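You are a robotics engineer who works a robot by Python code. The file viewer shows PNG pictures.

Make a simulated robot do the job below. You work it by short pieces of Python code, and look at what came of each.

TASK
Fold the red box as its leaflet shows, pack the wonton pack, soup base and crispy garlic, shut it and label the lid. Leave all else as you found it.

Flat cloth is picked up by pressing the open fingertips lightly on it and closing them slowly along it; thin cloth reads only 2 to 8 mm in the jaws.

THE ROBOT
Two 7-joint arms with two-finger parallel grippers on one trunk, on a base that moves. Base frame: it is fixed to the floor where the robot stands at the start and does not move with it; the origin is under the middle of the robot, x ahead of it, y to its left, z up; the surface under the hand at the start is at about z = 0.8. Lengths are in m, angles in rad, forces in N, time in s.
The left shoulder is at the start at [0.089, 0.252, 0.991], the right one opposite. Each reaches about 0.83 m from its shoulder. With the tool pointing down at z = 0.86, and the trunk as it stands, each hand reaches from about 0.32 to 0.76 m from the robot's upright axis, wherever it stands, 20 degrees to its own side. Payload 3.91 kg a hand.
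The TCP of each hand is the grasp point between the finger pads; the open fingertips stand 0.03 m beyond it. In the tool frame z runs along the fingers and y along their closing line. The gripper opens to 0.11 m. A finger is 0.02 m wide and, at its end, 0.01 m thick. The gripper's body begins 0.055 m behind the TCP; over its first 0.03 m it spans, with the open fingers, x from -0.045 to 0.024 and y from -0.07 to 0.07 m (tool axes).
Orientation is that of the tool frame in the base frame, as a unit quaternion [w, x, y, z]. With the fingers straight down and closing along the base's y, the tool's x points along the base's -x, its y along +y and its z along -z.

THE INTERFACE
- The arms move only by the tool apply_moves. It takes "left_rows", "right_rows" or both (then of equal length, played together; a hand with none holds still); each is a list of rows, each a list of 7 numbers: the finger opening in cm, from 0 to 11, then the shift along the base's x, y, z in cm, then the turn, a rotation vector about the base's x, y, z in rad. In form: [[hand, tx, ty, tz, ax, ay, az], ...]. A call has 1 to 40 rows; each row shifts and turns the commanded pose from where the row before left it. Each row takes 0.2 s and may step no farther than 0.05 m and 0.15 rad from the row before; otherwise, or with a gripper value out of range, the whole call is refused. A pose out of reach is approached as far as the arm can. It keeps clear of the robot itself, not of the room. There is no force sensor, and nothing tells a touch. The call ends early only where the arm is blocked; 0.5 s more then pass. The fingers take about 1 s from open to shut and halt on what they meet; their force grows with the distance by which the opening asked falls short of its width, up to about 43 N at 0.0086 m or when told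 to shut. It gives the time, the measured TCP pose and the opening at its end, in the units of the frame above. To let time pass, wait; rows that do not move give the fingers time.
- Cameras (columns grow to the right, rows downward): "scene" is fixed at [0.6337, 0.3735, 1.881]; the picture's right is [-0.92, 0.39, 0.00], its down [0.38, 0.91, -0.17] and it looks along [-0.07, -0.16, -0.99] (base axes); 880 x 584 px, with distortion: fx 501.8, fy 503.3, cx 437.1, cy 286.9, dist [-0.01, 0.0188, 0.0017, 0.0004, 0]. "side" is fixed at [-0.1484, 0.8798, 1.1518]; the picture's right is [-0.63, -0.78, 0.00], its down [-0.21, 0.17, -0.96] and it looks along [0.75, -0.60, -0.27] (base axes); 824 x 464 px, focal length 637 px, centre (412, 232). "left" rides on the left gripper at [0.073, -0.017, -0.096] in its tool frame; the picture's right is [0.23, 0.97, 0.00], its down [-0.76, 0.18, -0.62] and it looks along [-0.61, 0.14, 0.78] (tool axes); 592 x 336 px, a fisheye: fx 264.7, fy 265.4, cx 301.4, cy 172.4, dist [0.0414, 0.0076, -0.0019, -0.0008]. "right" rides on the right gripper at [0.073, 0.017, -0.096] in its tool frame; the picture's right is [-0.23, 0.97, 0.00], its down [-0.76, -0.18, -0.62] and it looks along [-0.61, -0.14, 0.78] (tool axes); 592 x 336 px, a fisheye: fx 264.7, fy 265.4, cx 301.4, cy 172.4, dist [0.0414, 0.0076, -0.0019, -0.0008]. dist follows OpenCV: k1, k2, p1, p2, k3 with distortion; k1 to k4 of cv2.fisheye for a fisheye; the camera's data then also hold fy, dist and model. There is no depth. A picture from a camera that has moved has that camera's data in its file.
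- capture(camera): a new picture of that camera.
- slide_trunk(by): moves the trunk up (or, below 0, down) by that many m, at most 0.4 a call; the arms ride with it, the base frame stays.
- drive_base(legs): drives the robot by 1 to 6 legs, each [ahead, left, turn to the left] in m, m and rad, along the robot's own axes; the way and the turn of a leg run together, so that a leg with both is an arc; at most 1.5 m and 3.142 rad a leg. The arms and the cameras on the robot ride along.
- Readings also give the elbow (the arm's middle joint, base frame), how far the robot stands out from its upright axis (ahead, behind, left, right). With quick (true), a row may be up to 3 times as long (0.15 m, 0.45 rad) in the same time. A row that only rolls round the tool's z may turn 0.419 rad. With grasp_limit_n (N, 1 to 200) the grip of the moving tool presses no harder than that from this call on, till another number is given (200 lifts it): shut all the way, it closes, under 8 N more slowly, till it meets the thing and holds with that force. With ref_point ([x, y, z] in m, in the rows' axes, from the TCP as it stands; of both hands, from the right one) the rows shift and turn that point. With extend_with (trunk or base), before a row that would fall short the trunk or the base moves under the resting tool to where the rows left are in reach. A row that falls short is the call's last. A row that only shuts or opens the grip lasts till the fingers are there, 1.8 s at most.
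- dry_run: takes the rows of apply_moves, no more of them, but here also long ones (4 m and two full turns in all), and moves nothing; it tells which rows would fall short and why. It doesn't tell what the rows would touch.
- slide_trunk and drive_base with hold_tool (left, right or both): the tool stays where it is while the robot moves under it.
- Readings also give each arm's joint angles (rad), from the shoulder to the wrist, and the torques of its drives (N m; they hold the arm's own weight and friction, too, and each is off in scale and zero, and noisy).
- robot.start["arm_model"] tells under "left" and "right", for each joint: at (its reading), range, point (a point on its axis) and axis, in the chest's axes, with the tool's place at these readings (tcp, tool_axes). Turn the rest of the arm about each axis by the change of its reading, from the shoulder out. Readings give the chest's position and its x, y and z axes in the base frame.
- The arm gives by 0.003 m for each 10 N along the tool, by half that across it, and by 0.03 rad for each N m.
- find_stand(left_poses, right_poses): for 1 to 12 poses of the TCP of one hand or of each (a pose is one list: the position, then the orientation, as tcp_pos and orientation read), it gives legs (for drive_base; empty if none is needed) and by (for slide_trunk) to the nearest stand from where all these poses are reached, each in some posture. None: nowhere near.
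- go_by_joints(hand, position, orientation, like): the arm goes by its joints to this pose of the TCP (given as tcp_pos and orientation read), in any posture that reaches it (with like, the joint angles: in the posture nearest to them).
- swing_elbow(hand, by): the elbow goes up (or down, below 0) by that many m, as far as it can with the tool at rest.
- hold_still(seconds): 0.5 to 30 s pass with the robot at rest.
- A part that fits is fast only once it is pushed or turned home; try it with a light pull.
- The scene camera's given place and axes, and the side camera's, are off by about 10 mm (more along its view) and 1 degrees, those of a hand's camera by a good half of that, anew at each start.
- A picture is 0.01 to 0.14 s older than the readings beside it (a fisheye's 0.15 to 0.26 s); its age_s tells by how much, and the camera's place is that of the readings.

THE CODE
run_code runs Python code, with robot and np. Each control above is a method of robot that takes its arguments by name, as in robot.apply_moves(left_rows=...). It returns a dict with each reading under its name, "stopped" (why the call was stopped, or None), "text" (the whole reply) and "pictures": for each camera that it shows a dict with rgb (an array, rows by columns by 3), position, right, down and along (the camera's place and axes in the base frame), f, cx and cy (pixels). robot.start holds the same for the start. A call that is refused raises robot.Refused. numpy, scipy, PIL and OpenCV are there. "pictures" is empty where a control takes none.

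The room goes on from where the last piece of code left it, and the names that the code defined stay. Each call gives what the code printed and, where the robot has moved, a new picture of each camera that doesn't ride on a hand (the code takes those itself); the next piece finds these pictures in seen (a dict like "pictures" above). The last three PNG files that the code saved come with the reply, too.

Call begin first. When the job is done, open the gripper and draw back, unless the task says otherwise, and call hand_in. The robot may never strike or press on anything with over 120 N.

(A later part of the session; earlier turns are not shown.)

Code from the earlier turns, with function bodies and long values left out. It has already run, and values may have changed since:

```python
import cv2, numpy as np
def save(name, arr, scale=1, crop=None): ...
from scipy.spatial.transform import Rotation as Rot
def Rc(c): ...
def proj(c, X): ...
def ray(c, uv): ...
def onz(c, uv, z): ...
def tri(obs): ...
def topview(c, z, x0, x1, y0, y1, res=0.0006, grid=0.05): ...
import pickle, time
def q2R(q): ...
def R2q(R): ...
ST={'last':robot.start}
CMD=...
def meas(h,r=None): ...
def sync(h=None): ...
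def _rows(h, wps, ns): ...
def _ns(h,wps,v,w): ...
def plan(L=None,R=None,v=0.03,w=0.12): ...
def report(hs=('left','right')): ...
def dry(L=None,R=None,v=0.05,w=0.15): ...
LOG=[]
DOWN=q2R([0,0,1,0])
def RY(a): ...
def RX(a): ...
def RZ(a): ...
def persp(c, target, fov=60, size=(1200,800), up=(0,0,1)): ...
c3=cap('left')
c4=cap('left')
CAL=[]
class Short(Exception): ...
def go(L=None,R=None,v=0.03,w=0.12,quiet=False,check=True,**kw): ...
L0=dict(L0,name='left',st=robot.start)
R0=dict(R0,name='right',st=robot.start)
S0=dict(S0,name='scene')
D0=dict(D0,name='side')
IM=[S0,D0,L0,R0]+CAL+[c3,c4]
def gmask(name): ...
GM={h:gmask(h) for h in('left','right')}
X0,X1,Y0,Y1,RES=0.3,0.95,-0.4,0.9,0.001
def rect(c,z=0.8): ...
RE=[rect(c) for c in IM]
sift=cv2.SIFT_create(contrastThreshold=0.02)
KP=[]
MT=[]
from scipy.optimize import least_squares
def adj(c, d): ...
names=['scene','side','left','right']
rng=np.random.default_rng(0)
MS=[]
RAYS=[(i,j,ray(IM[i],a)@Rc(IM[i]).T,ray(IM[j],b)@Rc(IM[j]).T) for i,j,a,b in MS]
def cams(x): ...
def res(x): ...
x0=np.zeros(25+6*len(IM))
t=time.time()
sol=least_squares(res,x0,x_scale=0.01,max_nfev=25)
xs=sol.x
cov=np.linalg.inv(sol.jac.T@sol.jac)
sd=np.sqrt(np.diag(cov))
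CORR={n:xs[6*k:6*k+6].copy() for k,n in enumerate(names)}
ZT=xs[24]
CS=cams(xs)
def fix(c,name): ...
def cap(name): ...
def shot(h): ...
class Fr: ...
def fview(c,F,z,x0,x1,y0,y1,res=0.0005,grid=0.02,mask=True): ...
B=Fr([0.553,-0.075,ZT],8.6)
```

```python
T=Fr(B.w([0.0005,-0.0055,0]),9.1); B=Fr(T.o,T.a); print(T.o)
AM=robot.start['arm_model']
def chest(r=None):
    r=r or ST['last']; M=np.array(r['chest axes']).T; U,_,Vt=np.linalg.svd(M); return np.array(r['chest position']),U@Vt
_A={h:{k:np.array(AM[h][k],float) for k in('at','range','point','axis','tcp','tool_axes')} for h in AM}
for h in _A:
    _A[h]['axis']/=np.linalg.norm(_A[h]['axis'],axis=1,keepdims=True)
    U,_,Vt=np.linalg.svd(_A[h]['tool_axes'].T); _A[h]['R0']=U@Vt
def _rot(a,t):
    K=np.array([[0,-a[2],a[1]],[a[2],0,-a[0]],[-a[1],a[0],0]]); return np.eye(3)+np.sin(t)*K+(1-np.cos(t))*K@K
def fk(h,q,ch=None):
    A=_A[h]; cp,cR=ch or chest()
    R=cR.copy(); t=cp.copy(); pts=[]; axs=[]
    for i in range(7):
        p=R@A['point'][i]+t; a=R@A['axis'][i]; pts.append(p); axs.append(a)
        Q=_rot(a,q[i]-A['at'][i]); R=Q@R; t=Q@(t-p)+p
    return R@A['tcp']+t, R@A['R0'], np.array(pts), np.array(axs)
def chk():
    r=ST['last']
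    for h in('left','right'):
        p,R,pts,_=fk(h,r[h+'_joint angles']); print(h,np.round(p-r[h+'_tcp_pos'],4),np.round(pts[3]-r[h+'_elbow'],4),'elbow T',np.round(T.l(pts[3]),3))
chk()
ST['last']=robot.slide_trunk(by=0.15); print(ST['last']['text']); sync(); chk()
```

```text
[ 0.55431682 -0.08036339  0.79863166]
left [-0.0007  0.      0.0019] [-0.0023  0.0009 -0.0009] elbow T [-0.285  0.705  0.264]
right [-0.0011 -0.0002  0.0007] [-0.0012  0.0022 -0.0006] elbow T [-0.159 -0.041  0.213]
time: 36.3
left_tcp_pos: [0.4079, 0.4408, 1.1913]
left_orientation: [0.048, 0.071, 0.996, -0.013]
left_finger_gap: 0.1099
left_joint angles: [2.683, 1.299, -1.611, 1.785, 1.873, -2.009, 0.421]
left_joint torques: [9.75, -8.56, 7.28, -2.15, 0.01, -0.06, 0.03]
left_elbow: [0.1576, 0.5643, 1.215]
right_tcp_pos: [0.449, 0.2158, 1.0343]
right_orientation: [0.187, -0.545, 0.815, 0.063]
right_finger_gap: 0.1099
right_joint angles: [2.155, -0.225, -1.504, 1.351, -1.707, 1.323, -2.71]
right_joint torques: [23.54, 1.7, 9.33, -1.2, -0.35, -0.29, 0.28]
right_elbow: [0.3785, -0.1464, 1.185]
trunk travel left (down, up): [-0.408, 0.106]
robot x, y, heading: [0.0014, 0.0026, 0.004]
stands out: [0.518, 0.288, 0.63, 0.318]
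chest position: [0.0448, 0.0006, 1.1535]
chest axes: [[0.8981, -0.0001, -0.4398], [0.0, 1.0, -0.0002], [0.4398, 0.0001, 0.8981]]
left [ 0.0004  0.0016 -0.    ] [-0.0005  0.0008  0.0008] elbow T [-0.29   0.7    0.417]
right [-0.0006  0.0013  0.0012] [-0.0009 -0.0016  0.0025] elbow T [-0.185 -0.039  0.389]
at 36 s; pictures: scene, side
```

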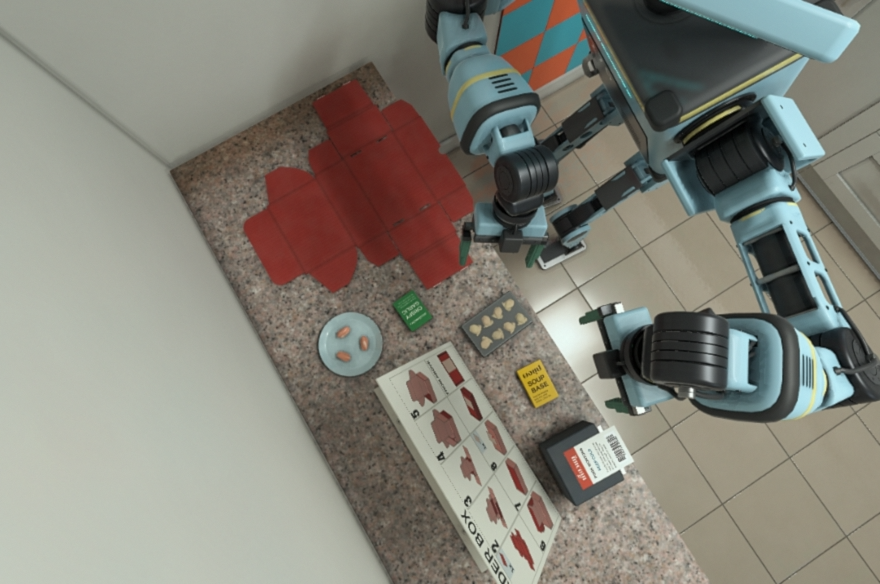

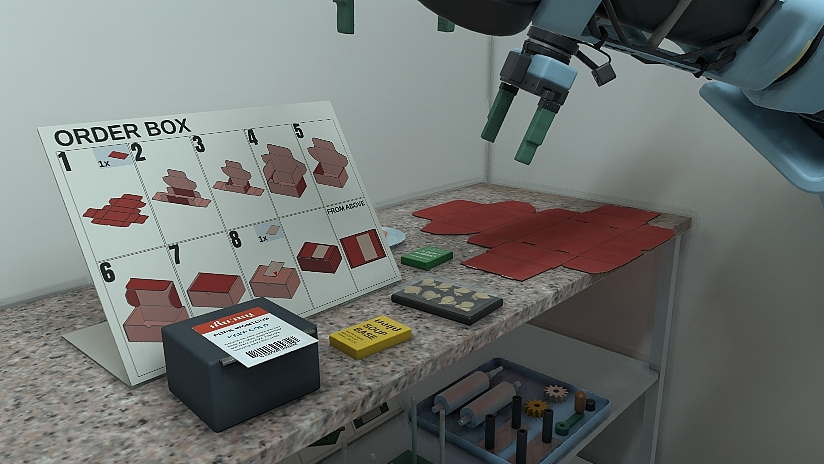

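```python
def planeview(c,o,ex,ey,x0,x1,y0,y1,res=0.0004,grid=0.02):
    xs=np.arange(x0,x1,res); ys=np.arange(y0,y1,res); U,V=np.meshgrid(xs,ys)
    uv=proj(c,np.array(o)+U[...,None]*np.array(ex)+V[...,None]*np.array(ey)).astype(np.float32)
    im=np.ascontiguousarray(cv2.remap(c['rgb'],uv[...,0],uv[...,1],cv2.INTER_CUBIC))
    if grid:
        ov=im.copy()
        for x in np.arange(np.ceil(x0/grid)*grid,x1,grid):
            cc=int(round((x-x0)/res)); cv2.line(ov,(cc,0),(cc,im.shape[0]),(0,255,255),1)
            for o_ in (im,ov): cv2.putText(o_,'%d'%round(x*1000),(cc+2,12),0,0.4,(255,255,0),1)
        for y in np.arange(np.ceil(y0/grid)*grid,y1,grid):
            r=int(round((y-y0)/res)); cv2.line(ov,(0,r),(im.shape[1],r),(0,255,255),1)
            for o_ in (im,ov): cv2.putText(o_,'%d'%round(y*1000),(2,r-2),0,0.4,(255,255,0),1)
        im=cv2.addWeighted(im,0.75,ov,0.25,0)
    return im
p,R=meas('left',robot.start); M=R.as_matrix()
a=planeview(CS[1],p,-M[:,1],M[:,2],-0.12,0.12,-0.2,0.05,0.0003)
sd_=fix(seen['side'],'side'); p,R=meas('right'); M=R.as_matrix()
b=planeview(sd_,p+M[:,1]*0.0,M[:,0],M[:,2],-0.12,0.12,-0.2,0.05,0.0003)
save('a.png',np.hstack([a,b]))
save('b.png',seen['scene']['rgb'],3,(430,80,720,430))
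c=cap('left'); p,R=meas('left'); M=R.as_matrix()
a=planeview(c,p+M[:,0]*0.01,M[:,1],-M[:,2],-0.1,0.1,-0.04,0.07,0.0002,0.01)
c=cap('right'); p,R=meas('right'); M=R.as_matrix()
b=planeview(c,p+M[:,0]*0.01,M[:,1],-M[:,2],-0.1,0.1,-0.04,0.07,0.0002,0.01)
save('c.png',np.vstack([a,b]))
```

```text
at 36 s; pictures: a.png, b.png, c.png
```

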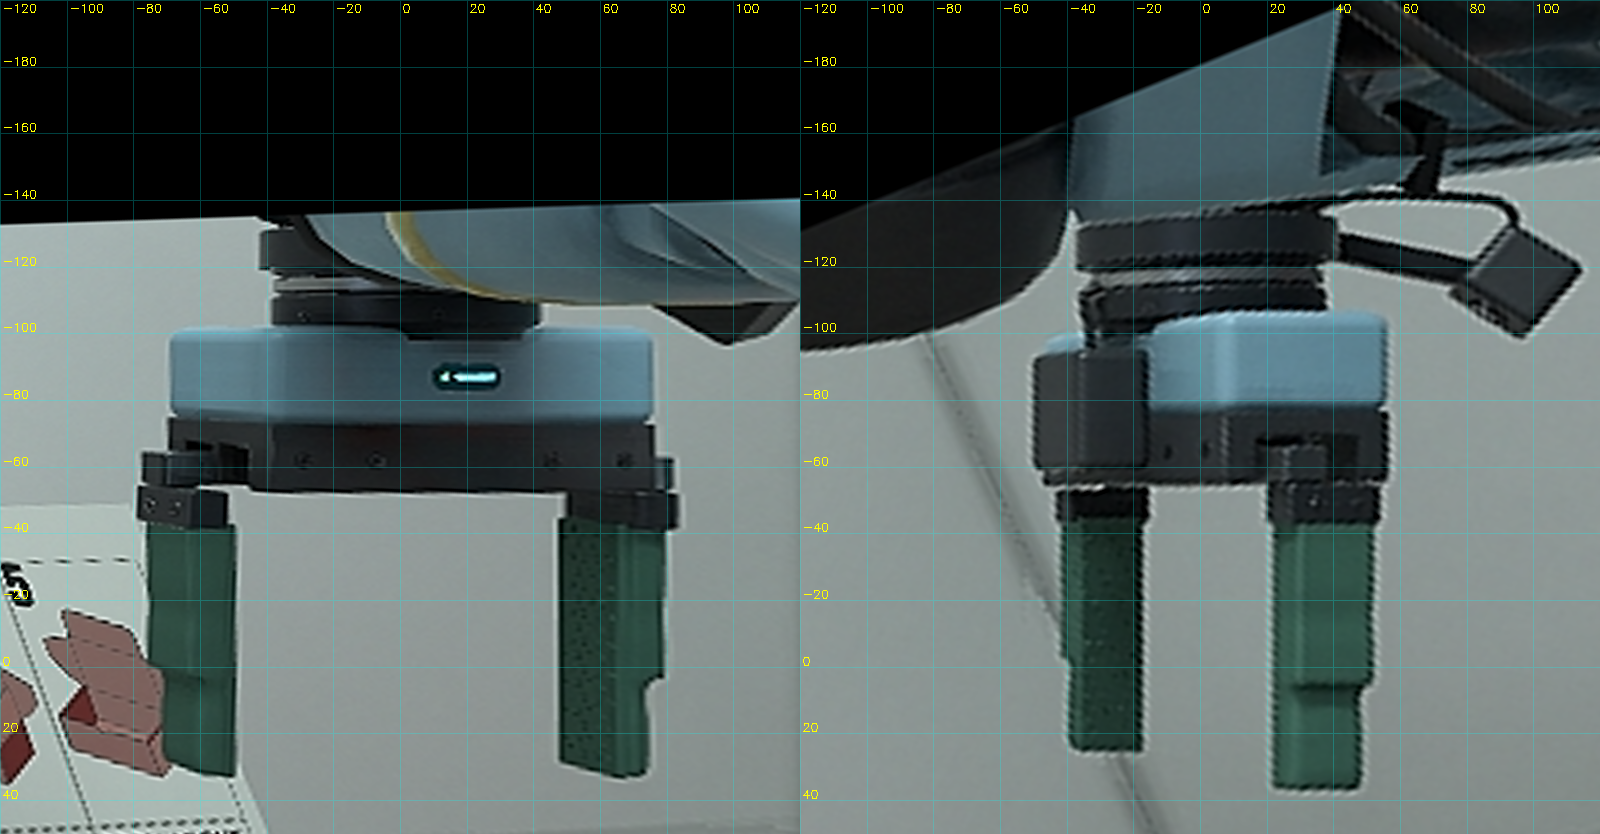

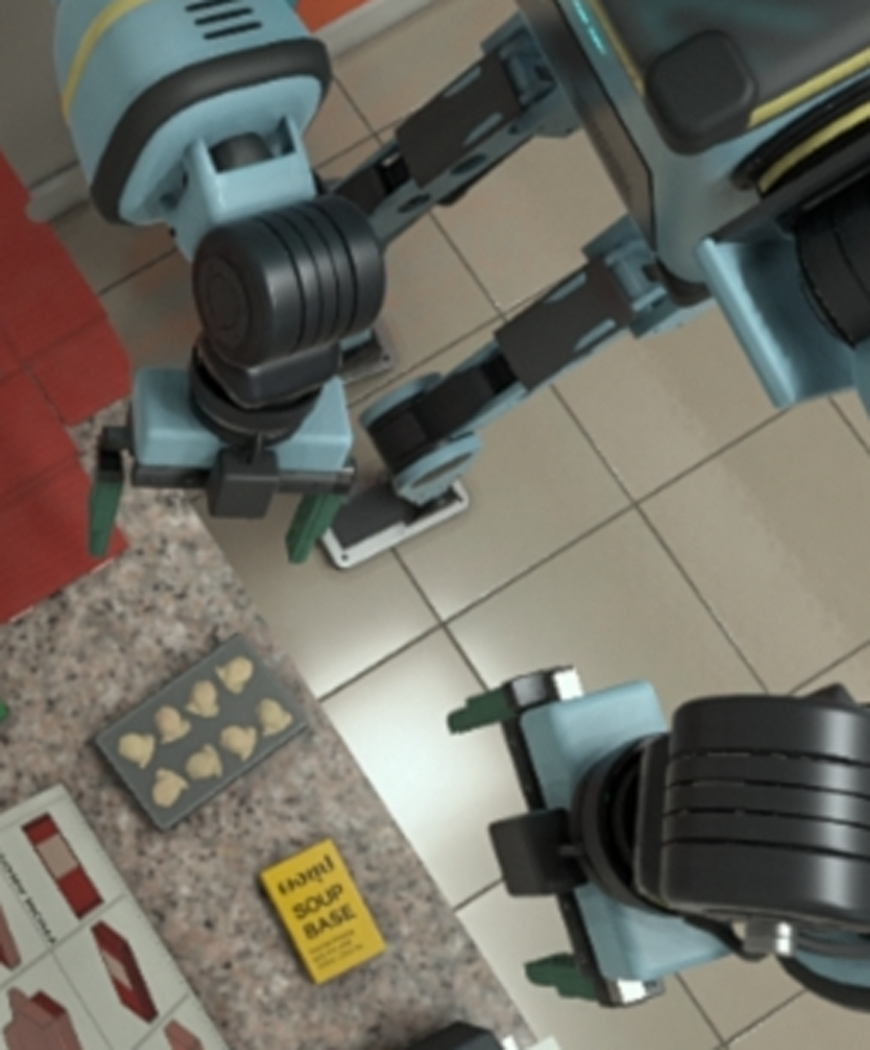

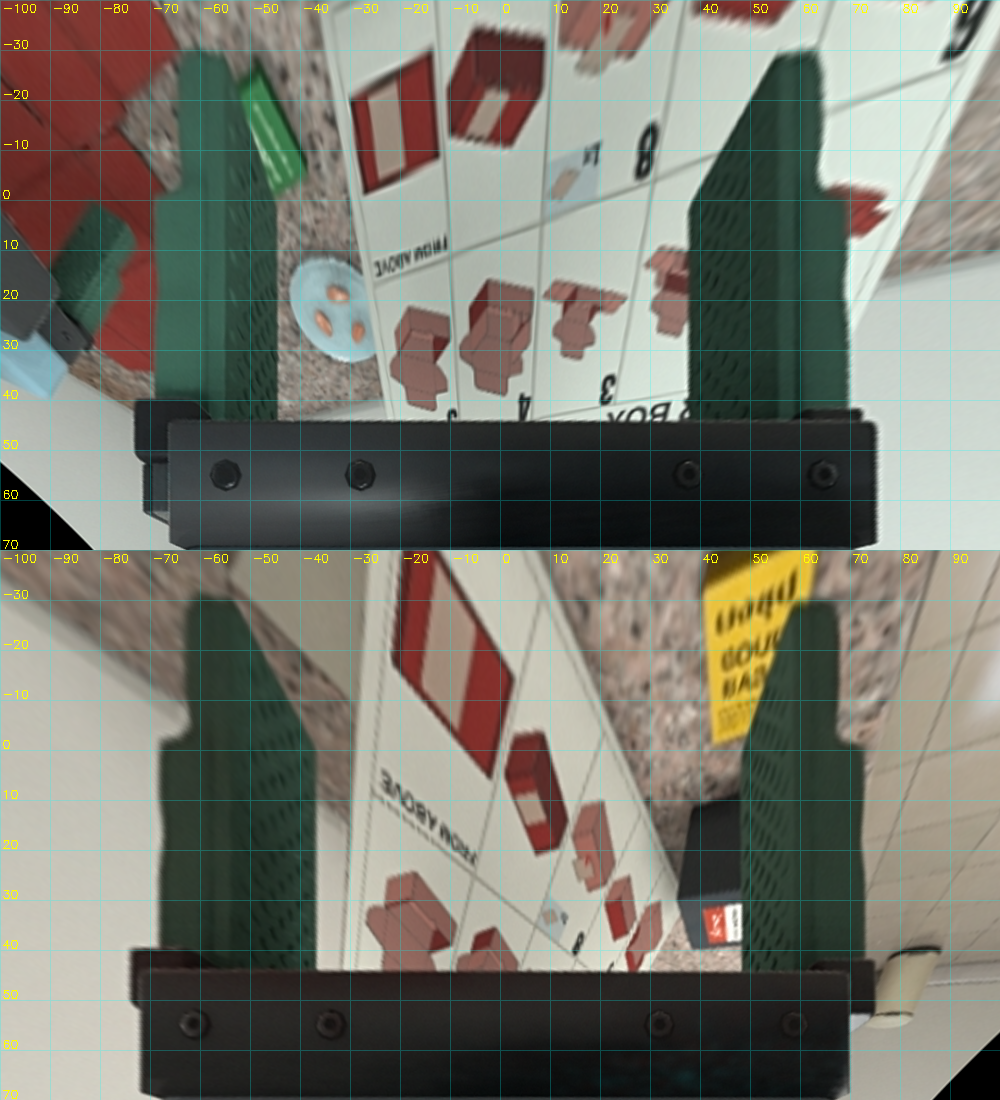

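```python
LIM=_A['left']['range']
def jac(h,q,ch):
    p,R,pts,axs=fk(h,q,ch)
    return p,R,pts,np.vstack([np.cross(axs,p-pts).T,axs.T])
def ik(h,p1,R1,q0,ch=None,it=60,lim=True):
    ch=ch or chest(); q=np.array(q0,float); M1=R1.as_matrix()
    for _ in range(it):
        p,R,pts,J=jac(h,q,ch)
        e=np.r_[p1-p,Rot.from_matrix(M1@R.T).as_rotvec()]
        if np.abs(e).max()<2e-4: return q,True,pts
        Jw=J.copy()
        for _k in range(2):
            dq=Jw.T@np.linalg.solve(Jw@Jw.T+1e-4*np.eye(6),e)
            s=((q<=LIM[:,0]+1e-6)&(dq<0))|((q>=LIM[:,1]-1e-6)&(dq>0))
            if not s.any(): break
            Jw[:,s]=0
        m=np.abs(dq).max()
        if m>0.3: dq*=0.3/m
        q=np.clip(q+dq,LIM[:,0],LIM[:,1])
    return q,False,pts
def margin(q): return np.minimum(q-LIM[:,0],LIM[:,1]-q).min()
def sols(h,p,R,ch=None,n=40,seed=0):
    rg=np.random.default_rng(seed); out=[]
    for _ in range(n):
        q0=np.array([rg.uniform(0,2.5),rg.uniform(0,1.5),rg.uniform(-1.5,1),rg.uniform(0.8,2),rg.uniform(-2.5,2.5),rg.uniform(-1.5,1.5),rg.uniform(-2.5,2.5)])
        q,ok,pts=ik(h,np.array(p),R,q0,ch)
        if ok and not any(np.abs(q-o[0]).max()<0.25 for o in out): out.append((q,pts[3]))
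    out.sort(key=lambda o:-margin(o[0])); return out
def show(s,k=8):
    for q,e in s[:k]: print(np.round(q,2),'m%.2f'%margin(q),'elbT',np.round(T.l(e),2))
ST['last']=robot.slide_trunk(by=0.06); sync(); print(ST['last']['chest position'],ST['last']['chest axes'],ST['last']['stands out'])
p,R,pts,axs=fk('left',ST['last']['left_joint angles']); print(np.linalg.norm(pts[3]-pts[1]),np.linalg.norm(pts[5]-pts[3]),np.linalg.norm(p-pts[5]),pts[1])
print('left'); show(sols('left',[0.42,0.25,1.05],RY(-30)*DOWN))
print('right'); show(sols('right',[0.42,-0.1,1.05],RY(-30)*DOWN))
report()
```

```text
[0.0196, 0.0006, 1.2192] [[0.954, -0.0002, -0.2999], [0.0001, 1.0, -0.0004], [0.2999, 0.0003, 0.954]] [0.518, 0.28, 0.625, 0.318]
0.33411569355853266 0.30870667817577124 0.19003207735954786 [0.03870477 0.25259583 1.21310815]
left
[ 1.54  1.08 -1.19  2.41  1.02 -1.58  1.25] m0.10 elbT [-0.24  0.66  0.36]
[-1.03  2.04  1.32  2.41  1.09 -1.34  1.38] m0.10 elbT [-0.24  0.66  0.45]
[ 2.51  0.99 -2.29  2.41  1.12 -1.12  1.5 ] m0.10 elbT [-0.24  0.65  0.52]
[-0.42  2.29  0.6   2.41  1.13 -0.94  1.6 ] m0.10 elbT [-0.25  0.62  0.57]
[ 1.05  0.86 -0.61  2.41  0.88 -1.89  1.03] m0.10 elbT [-0.25  0.62  0.26]
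[ 1.46  1.06 -1.1   2.41 -2.13  1.62 -1.92] m0.10 elbT [-0.24  0.66  0.35]
[ 2.05  1.11 -1.75  2.41 -2.06  1.37 -1.77] m0.10 elbT [-0.24  0.66  0.44]
[ 0.95  0.74 -0.47  2.41 -2.34  2.   -2.22] m0.01 elbT [-0.25  0.59  0.23]
right
[ 2.28  0.51 -1.97  2.27  1.18 -1.3   1.84] m0.24 elbT [-0.28 -0.27  0.52]
[ 2.03  0.57 -1.72  2.27 -2.04  1.52 -1.4 ] m0.24 elbT [-0.27 -0.29  0.45]
[ 1.73  0.57 -1.42  2.28 -2.14  1.74 -1.53] m0.24 elbT [-0.27 -0.29  0.38]
[ 1.67  0.56 -1.36  2.27  0.97 -1.8   1.58] m0.21 elbT [-0.27 -0.28  0.36]
[ 1.41  0.48 -1.1   2.28 -2.32  1.99 -1.73] m0.02 elbT [-0.28 -0.26  0.29]
[ 1.4   0.47 -1.08  2.28  0.81 -2.    1.4 ] m0.00 elbT [-0.28 -0.26  0.29]
[ 2.86  0.02 -2.57  2.27  1.29 -0.54  2.17] m0.00 elbT [-0.33 -0.11  0.68]
[ 2.86  0.02 -2.57  2.27 -1.86  0.54 -0.98] m0.00 elbT [-0.33 -0.11  0.68]
left p [0.4089 0.4435 1.2498] err mm [0. 0. 0.] aerr [0. 0. 0.] gap 0.1099 
    q [2.356, 1.255, -1.463, 1.721, 1.81, -2.009, 0.396] elb [0.1558, 0.5589, 1.2771]
right p [0.4485 0.2181 1.0944] err mm [0. 0. 0.] aerr [0. 0. 0.] gap 0.1099 
    q [2.021, -0.236, -1.564, 1.265, -1.662, 1.26, -2.782] elb [0.3514, -0.1446, 1.2591]
at 38 s; pictures: scene, side
```

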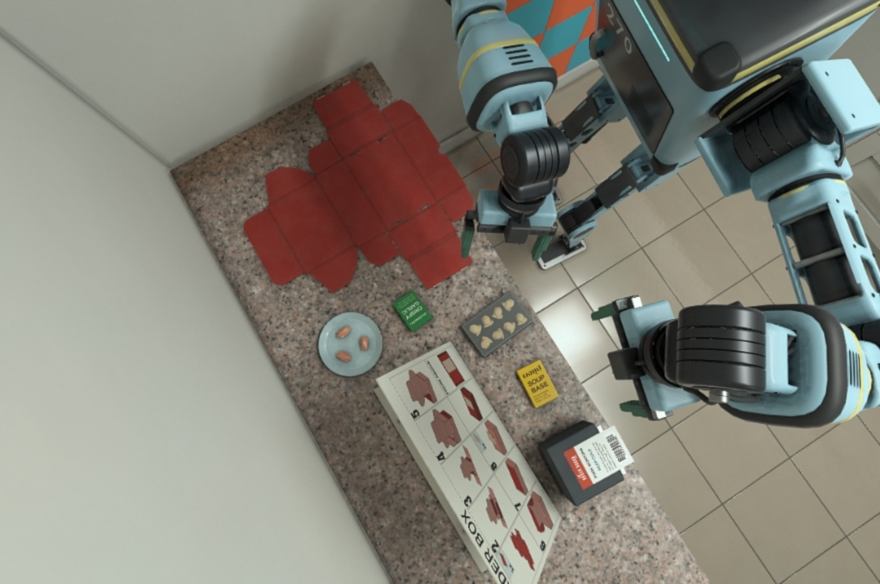

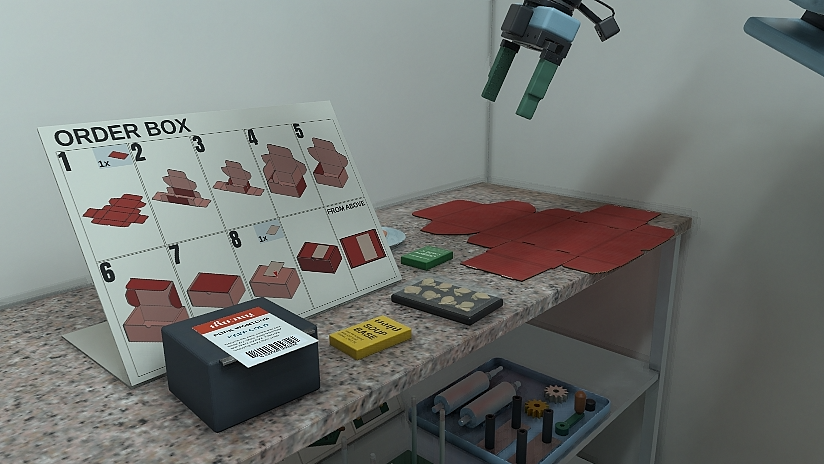

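```python
def basepose():
    x,y,a=ST['last']['robot x, y, heading']; return np.round(T.l([x,y,0])[:2],3), round(np.degrees(a)-T.a,1)
def drive_to(X,Y,hd,**kw):
    x,y,a=ST['last']['robot x, y, heading']; g=T.w([X,Y,0])
    d=RZ(-np.degrees(a)).apply([g[0]-x,g[1]-y,0]); da=np.radians(hd+T.a)-a
    legs=[]
    if np.hypot(d[0],d[1])>0.005: legs.append([float(d[0]),float(d[1]),0])
    if abs(da)>0.01: legs.append([0,0,float(da)])
    ST['last']=robot.drive_base(legs=legs,**kw); print(ST['last']['stopped'],basepose()); sync()
drive_to(-0.47,0.30,-25)
print(ST['last']['text']); chk()
c=shot('right')
save('a.png',np.hstack([fview(c,T,0.002,-0.15,0.35,0.0,0.5,0.0007),fview(CS[0],T,0.002,-0.15,0.35,0.0,0.5,0.0007)]))
```

```text
None (array([-0.467,  0.296]), np.float64(-25.6))
time: 40.8
left_tcp_pos: [0.5576, 0.4479, 1.2515]
left_orientation: [0.044, 0.21, 0.976, -0.02]
left_finger_gap: 0.1099
left_joint angles: [2.358, 1.253, -1.461, 1.721, 1.812, -2.009, 0.398]
left_joint torques: [10.2, -5.95, 7.2, -1.46, -0.05, 0.02, 0.02]
left_elbow: [0.3471, 0.6309, 1.2779]
right_tcp_pos: [0.5345, 0.2204, 1.0955]
right_orientation: [0.198, -0.423, 0.884, 0.033]
right_finger_gap: 0.1099
right_joint angles: [2.023, -0.232, -1.562, 1.269, -1.662, 1.258, -2.78]
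right_joint torques: [25.03, 0.92, 9.65, -0.4, -0.17, -0.2, 0.26]
right_elbow: [0.3364, -0.0989, 1.2626]
trunk travel left (down, up): [-0.469, 0.046]
robot x, y, heading: [0.0462, 0.1377, -0.288]
stands out: [0.518, 0.28, 0.625, 0.318]
chest position: [0.0611, 0.1327, 1.2199]
chest axes: [[0.9158, -0.2677, -0.2995], [0.2806, 0.9598, 0.0001], [0.2874, -0.0841, 0.9541]]
left [ 0.0012 -0.0008  0.0004] [0.0001 0.0004 0.0004] elbow T [-0.092  0.735  0.48 ]
right [-0.0004 -0.0003  0.0009] [ 0.0029 -0.0022 -0.0017] elbow T [-0.216  0.014  0.462]
at 41 s; pictures: scene, side, a.png
```

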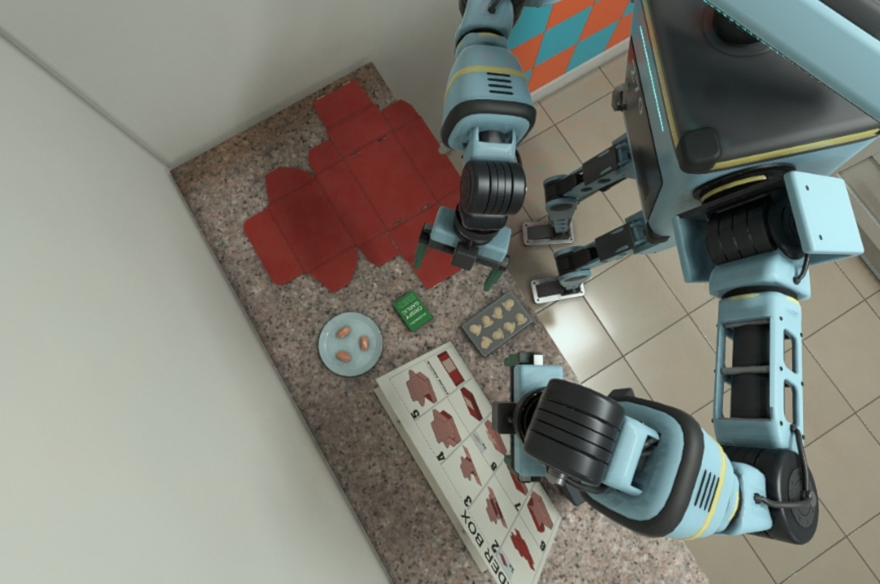

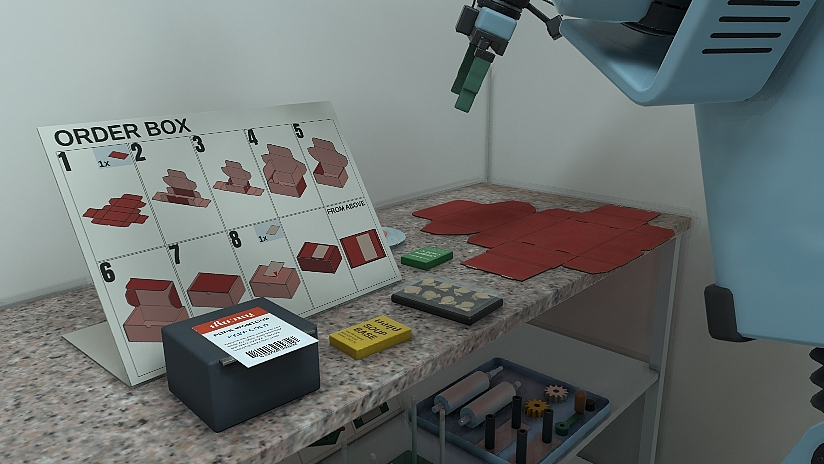

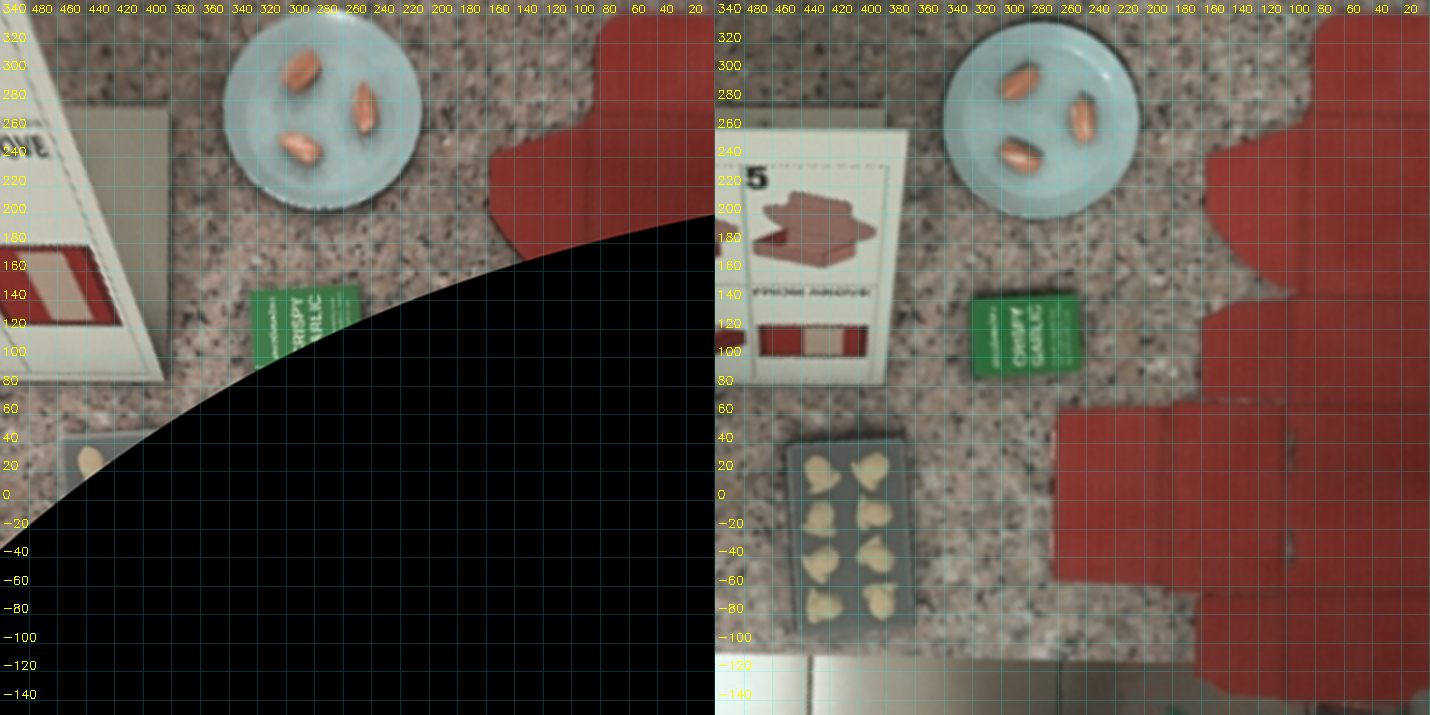

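```python
def nrm(v): v=np.array(v,float); return v/np.linalg.norm(v)
def ori(z,y,F=None):
    z=nrm(z); y=np.array(y,float); y=nrm(y-z*(y@z)); R=Rot.from_matrix(np.column_stack([np.cross(y,z),y,z]))
    return (F or T).R*R
def tipp(tip,R,F=None,off=(0,0,0.03)):
    return (F or T).w(tip)-R.apply(off)
def arc(p,R,c,ax,angs,g=None):
    out=[]
    for a in angs:
        Q=Rot.from_rotvec(nrm(ax)*np.radians(a)); out.append((c+Q.apply(p-c),Q*R,g))
    return out
def simpath(h,wps,q0,ch=None,start=None):
    q=np.array(q0,float); ch=ch or chest(); out=[]
    p,M,_,_=fk(h,q,ch); R=Rot.from_matrix(M)
    for p1,R1,_ in wps:
        p1=p if p1 is None else np.array(p1); R1=R if R1 is None else R1
        n=max(1,int(max(np.linalg.norm(p1-p)/0.03,(R1*R.inv()).magnitude()/0.15)+0.999)); dr=(R1*R.inv()).as_rotvec()
        for i in range(1,n+1):
            q,ok,pts=ik(h,p+(p1-p)*i/n,Rot.from_rotvec(dr*i/n)*R,q,ch,it=25)
            if not ok: return out,False
            out.append((q,pts))
        p,R=p1,R1
    return out,True
def options(h,wps,n=40,ch=None,k=6,pr=True):
    res=[]
    for q,e in sols(h,wps[0][0],wps[0][1],ch,n):
        o,ok=simpath(h,wps,q,ch)
        if not o: continue
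        m=min(margin(x[0]) for x in o); E=np.array([T.l(x[1][3]) for x in o])
        res.append((ok,len(o),m,q,o[-1][0],E,min(x[0][1] for x in o)))
    res.sort(key=lambda r:(-r[0],-r[2] if r[0] else -r[1]))
    if pr:
        for ok,nn,m,q,qe,E,j2 in res[:k]: print(ok,nn,'m%.2f'%m,np.round(q,2),'->',np.round(qe,2),'elb',np.round(E[0],2),np.round(E[-1],2),'minY %.2f minZ %.2f j2 %.2f'%(E[:,1].min(),E[:,2].min(),j2))
        if not res: print('none')
    return res
np.set_printoptions(linewidth=200,suppress=True)
for psi in (35,50):
  for sg in (1,-1):
    s,c=np.sin(np.radians(psi)),np.cos(np.radians(psi))
    R=ori([c,-s,0],[0,0,sg]); p=tipp([-0.126,0.03,0.001],R)
    wps=arc(p,R,T.w([-0.065,0,0.001]),T.R.apply([0,1,0]),np.arange(0,121,10))
    print(psi,sg); options('left',wps,k=3)
```

```text
35 1
True 25 m0.42 [ 0.75  0.02 -1.65  1.31 -1.17 -1.36  0.29] -> [ 1.01  0.06 -0.64  1.22  1.16 -1.44 -0.36] elb [-0.21  0.43  0.11] [-0.12  0.41  0.18] minY 0.41 minZ 0.11 j2 0.02
True 25 m0.35 [ 1.02 -0.06 -2.04  1.31 -0.8  -1.62  0.46] -> [ 1.23  0.25 -1.11  1.22  1.56 -1.14 -0.29] elb [-0.16  0.38  0.16] [-0.06  0.44  0.23] minY 0.38 minZ 0.16 j2 -0.06
True 25 m0.15 [ 0.44 -0.02 -1.22  1.31 -1.56 -1.03  0.22] -> [ 0.88 -0.25 -0.13  1.22  0.66 -1.73 -0.58] elb [-0.29  0.45  0.09] [-0.18  0.35  0.16] minY 0.35 minZ 0.08 j2 -0.25
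35 -1
False 21 m0.00 [ 1.11 -0.11 -2.17  1.31 -0.67 -1.69 -2.6 ] -> [ 1.62  0.35 -1.76  1.56  1.42 -0.67 -3.  ] elb [-0.15  0.36  0.18] [-0.01  0.45  0.33] minY 0.36 minZ 0.18 j2 -0.11
False 21 m0.00 [ 0.73  0.02 -1.63  1.31 -1.19 -1.34 -2.86] -> [ 1.62  0.35 -1.76  1.56  1.42 -0.67 -3.  ] elb [-0.21  0.43  0.11] [-0.01  0.45  0.33] minY 0.43 minZ 0.11 j2 0.02
False 13 m0.00 [ 0.73  0.02 -1.62  1.31  1.95  1.34  0.28] -> [ 0.28 -0.35 -0.54  1.86  2.86  1.22 -0.88] elb [-0.21  0.43  0.11] [-0.37  0.38  0.11] minY 0.38 minZ 0.09 j2 -0.35
50 1
True 25 m0.56 [ 0.91  0.16 -1.82  1.44 -1.12 -1.22  0.4 ] -> [ 1.28  0.41 -1.39  1.37  1.87 -0.67 -0.39] elb [-0.15  0.45  0.14] [-0.04  0.49  0.24] minY 0.45 minZ 0.14 j2 0.16
True 25 m0.52 [ 0.44  0.12 -1.17  1.44 -1.61 -0.72  0.28] -> [ 0.86  0.15 -0.62  1.37  1.25 -1.19 -0.4 ] elb [-0.27  0.5   0.09] [-0.14  0.45  0.15] minY 0.45 minZ 0.08 j2 0.12
True 25 m0.01 [ 1.38 -0.18 -2.56  1.44 -0.48 -1.67  0.84] -> [ 1.87  0.22 -2.39  1.37  0.58  0.41  1.55] elb [-0.11  0.32  0.24] [-0.01  0.41  0.39] minY 0.32 minZ 0.24 j2 -0.18
50 -1
True 25 m0.00 [-0.03 -0.4  -0.32  1.44 -0.71  0.32  1.77] -> [ 0.72 -0.28 -0.01  1.37  0.71 -1.6   2.47] elb [-0.45  0.41  0.12] [-0.23  0.36  0.14] minY 0.36 minZ 0.09 j2 -0.40
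True 25 m0.00 [ 0.23 -0.01 -0.85  1.44  1.16  0.46  0.39] -> [ 0.73 -0.39  0.13  1.37  0.57 -1.67  2.38] elb [-0.34  0.49  0.08] [-0.24  0.33  0.15] minY 0.33 minZ 0.08 j2 -0.40
True 25 m0.00 [ 1.2   0.01 -2.24  1.44 -0.79 -1.5  -2.53] -> [ 1.94  0.13 -2.55  1.37  0.9   0.49 -1.8 ] elb [-0.11  0.38  0.19] [-0.02  0.39  0.41] minY 0.38 minZ 0.19 j2 0.01
at 41 s; pictures: none, as the robot has not moved
```

```python
def qnow(h): return np.array(ST['last'][h+'_joint angles'])
def elb(h): return T.l(ST['last'][h+'_elbow'])
def pred(h,wps):
    o,ok=simpath(h,wps,qnow(h)); E=np.array([T.l(x[1][3]) for x in o])
    print(h,'pred ok',ok,len(o),'m%.2f'%min(margin(x[0]) for x in o),'q',np.round(o[-1][0],2),'elb',np.round(E[-1],2),'minY %.2f'%E[:,1].min()); return o
def tipT(h,F=None):
    p,R=meas(h); return (F or T).l(p+R.apply([0,0,0.03]))
def report(hs=('left','right')):
    r=ST['last']
    for h in hs:
        p,R=meas(h)
        print(h,'tipT',np.round(tipT(h)*1000,1),'errT',np.round(T.R.inv().apply(p-CMD[h]['p'])*1000,1),'aerr',np.round(T.R.inv().apply((R*CMD[h]['R'].inv()).as_rotvec()),3),'gap',r[h+'_finger_gap'],'q',np.round(r[h+'_joint angles'],2),'elb',np.round(elb(h),2))
def goR(wps,chunk=4,**kw):
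    # right arm in short pieces, watching the elbow
    rows=plan(R=wps,v=kw.get('v',0.03),w=kw.get('w',0.12))['right']
    p,R=CMD['right']['p'].copy(),CMD['right']['R']; seq=[]
    for row in rows:
        p=p+np.array(row[1:4])/100; R=Rot.from_rotvec(row[4:7])*R; seq.append((p,R,row[0]))
    d=robot.dry_run(right_rows=rows[:40])
    if 'every row is in reach' not in d['text']: raise Short(d['text'])
    i=0
    while i<len(seq):
        e0=elb('right')[1]; n=chunk*(3 if e0>-0.05 else 1)
        go(R=seq[i:i+n],v=0.05,w=0.15,quiet=True,check=False); i+=n
        e=elb('right')[1]
        if e<-0.185 and e<e0-0.002: report(['right']); raise Short('elbow near wall')
    report(['right'])
R=ori([0.4,0,-0.9],[0,1,0]); w=[(tipp([0.02,-0.06,0.17],R),R,11)]
pred('right',w); goR(w)
```

```text
right pred ok True 13 m0.25 q [ 1.87  0.55 -1.7   1.59 -1.84  1.11 -2.46] elb [-0.34 -0.21  0.41] minY -0.21
right tipT [ 18.9 -31.2 177.6] errT [-2.8  0.7 -0.1] aerr [-0.003 -0.004  0.003] gap 0.1099 q [ 1.87  0.51 -1.68  1.63 -1.85  1.13 -2.45] elb [-0.33 -0.2   0.41]
Traceback (most recent call last):
  File "code18", line 30, in <module>
    pred('right',w); goR(w)
                     ~~~^^^
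  File "code18", line 27, in goR
    if e<-0.185 and e<e0-0.002: report(['right']); raise Short('elbow near wall')
                                                   ^^^^^^^^^^^^^^^^^^^^^^^^^^^^^^
Short: elbow near wall
at 44 s; pictures: scene, side
```

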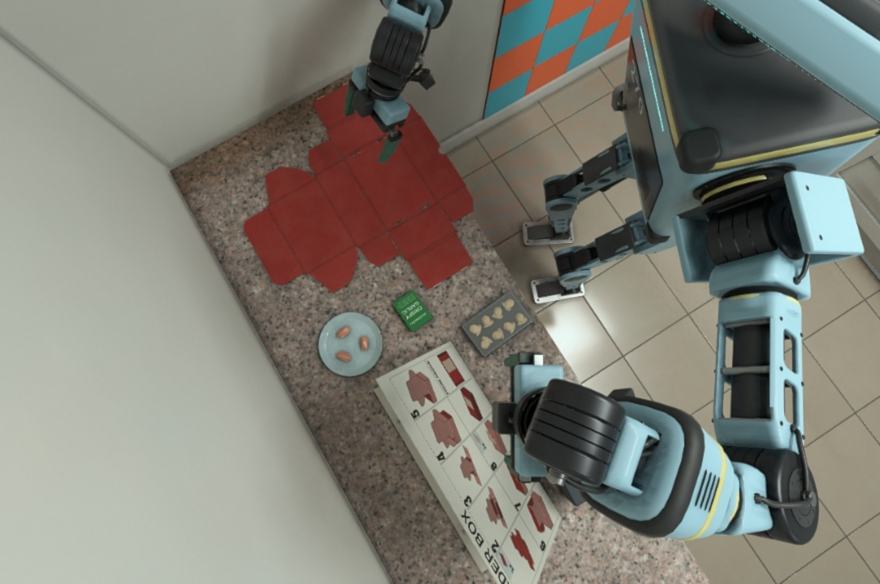

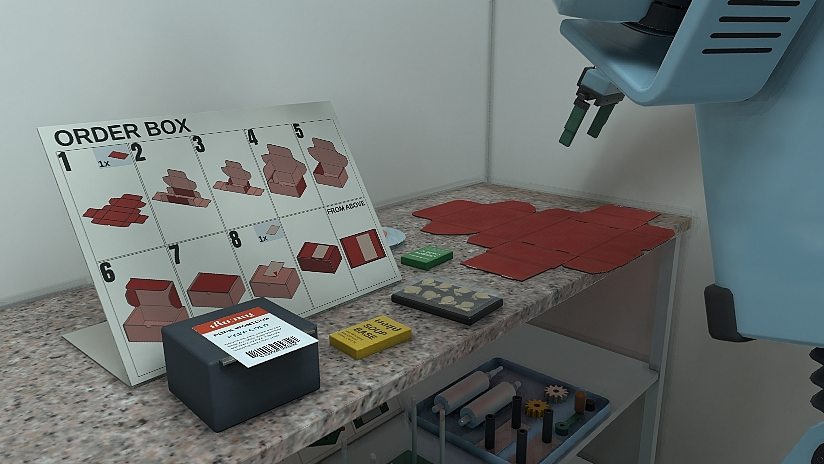

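```python
def S(): return fix(seen['scene'],'scene')
def D(): return fix(seen['side'],'side')
print(T.l(onz(S(),[(452,153),(540,101),(625,52)],0.0)))
print(T.l(onz(S(),[(170,167),(372,62)],ZT)))
print(T.l(tri([(CS[0],(171,166)),(CS[1],(488,183))])[0]))
save('a.png',seen['scene']['rgb'],5,(430,30,650,180))
r=robot.swing_elbow(hand='right',by=-0.15); ST['last']=r; report(['right']); print(r['stopped'])
```

```text
[[-0.38356194 -0.28051251 -0.79863166]
 [-0.81274923 -0.27873508 -0.79863166]
 [-1.2414662  -0.2723475  -0.79863166]]
[[ 0.40965666 -0.29857506  0.        ]
 [-0.12145178 -0.27810911  0.        ]]
[ 0.4065506  -0.30447894 -0.00535676]
right tipT [ 18.7 -30.9 178. ] errT [-2.9  1.1  0.3] aerr [-0.004 -0.002  0.003] gap 0.1099 q [ 1.33  0.36 -0.89  1.63 -2.3   1.63 -2.73] elb [-0.33 -0.15  0.26]
None
at 46 s; pictures: scene, side, a.png
```

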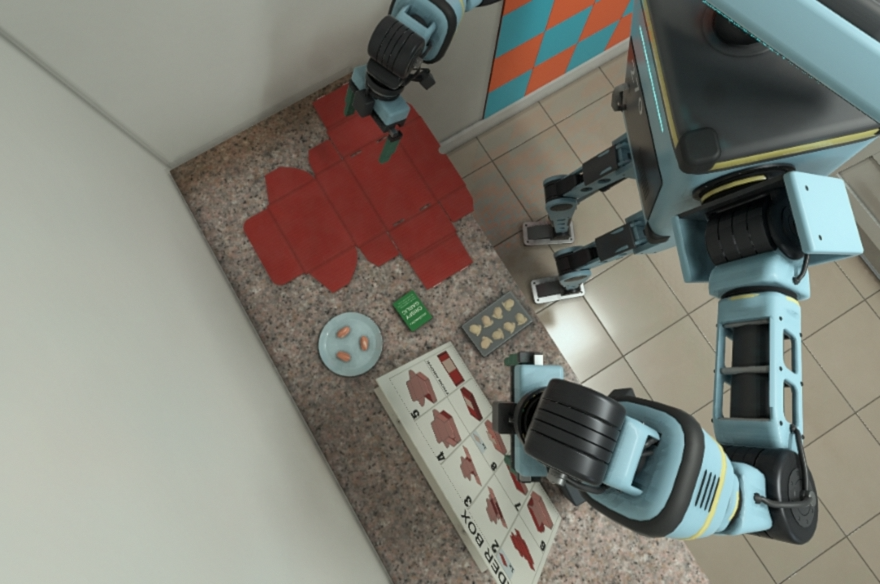

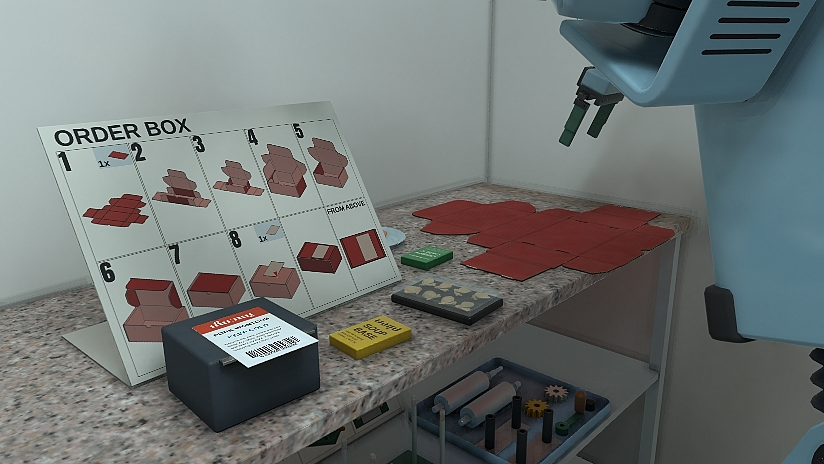

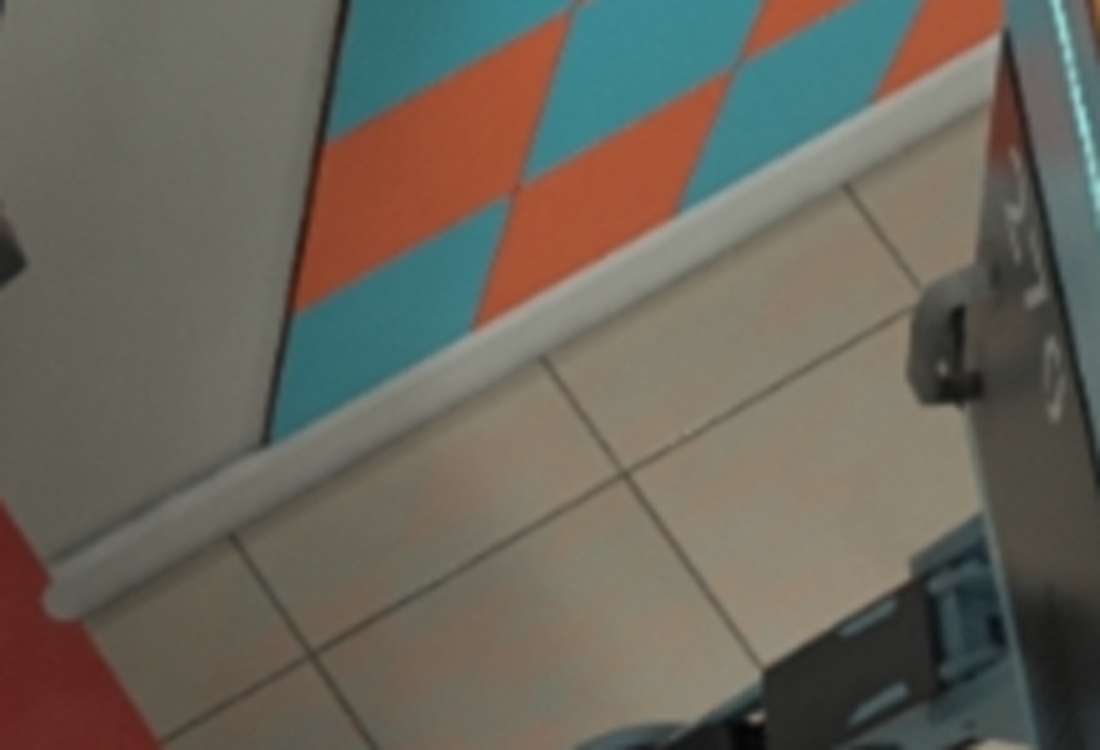

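```python
psi=50; s,c=np.sin(np.radians(psi)),np.cos(np.radians(psi))
Rp=ori([c,-s,0],[0,0,1]); YA=T.R.apply([0,1,0])
def rotT(ax,a,F=None): return Rot.from_rotvec((F or T).R.apply(nrm(ax))*np.radians(a))
R1=rotT([0,1,0],70)*Rp; R2=rotT([0,1,0],30)*Rp
w=[(tipp([-0.06,0.2,0.25],R1),R1,4),(tipp([-0.11,0.1,0.12],R2),R2,4),(tipp([-0.16,0.07,0.04],Rp),Rp,4),(tipp([-0.16,0.07,0.001],Rp),Rp,4)]
for k in range(1,5): o=pred('left',w[:k])
dry(L=w);
```

```text
left pred ok True 13 m0.01 q [ 1.82  1.03 -1.64  2.49  0.78 -0.83  0.47] elb [-0.03  0.67  0.4 ] minY 0.67
left pred ok True 20 m0.01 q [ 1.37  0.44 -1.93  2.21 -0.41 -1.38  0.5 ] elb [-0.03  0.5   0.25] minY 0.50
left pred ok True 24 m0.01 q [ 1.16  0.14 -2.17  1.73 -0.89 -1.59  0.4 ] elb [-0.1   0.43  0.18] minY 0.43
left pred ok True 26 m0.01 q [ 1.1   0.11 -2.2   1.58 -0.92 -1.56  0.49] elb [-0.12  0.42  0.17] minY 0.42
every row is in reach
at 46 s; pictures: scene, side
```

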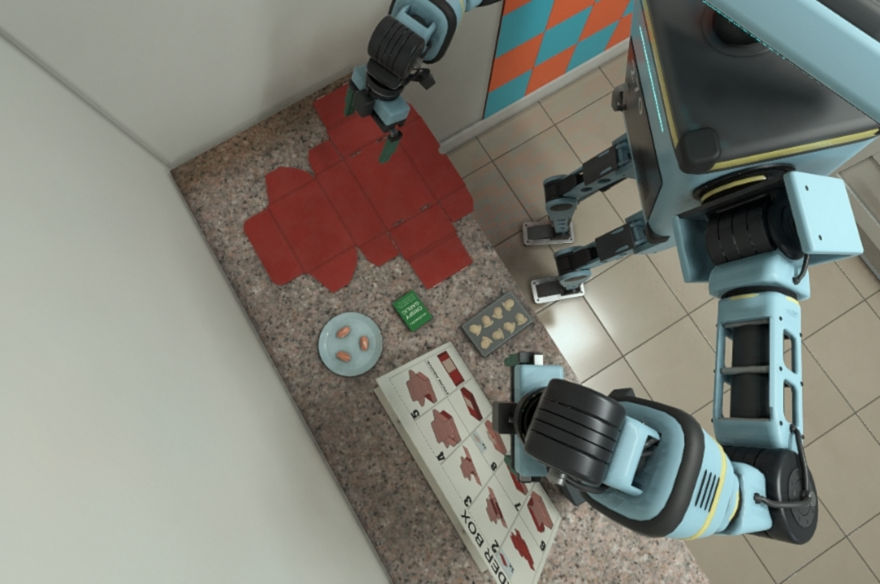

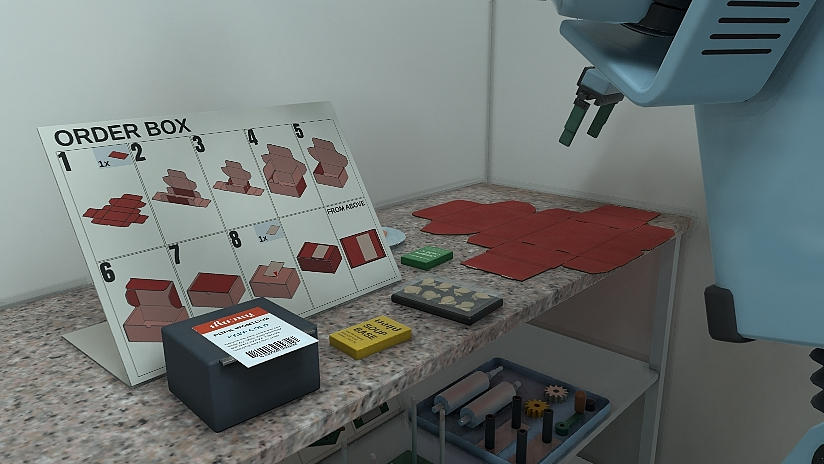

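```python
go(L=w[:3])
c=shot('left'); save('a.png',c['rgb'],2)
c=cap('right'); save('b.png',c['rgb'],2)
```

```text
left tipT [-160.1   68.4   41.3] errT [-0.2 -1.7  1.2] aerr [-0.006 -0.     0.002] gap 0.0403 q [ 1.14  0.14 -2.15  1.72 -0.91 -1.57  0.4 ] elb [-0.11  0.43  0.18]
at 52 s; pictures: scene, side, a.png, b.png
```

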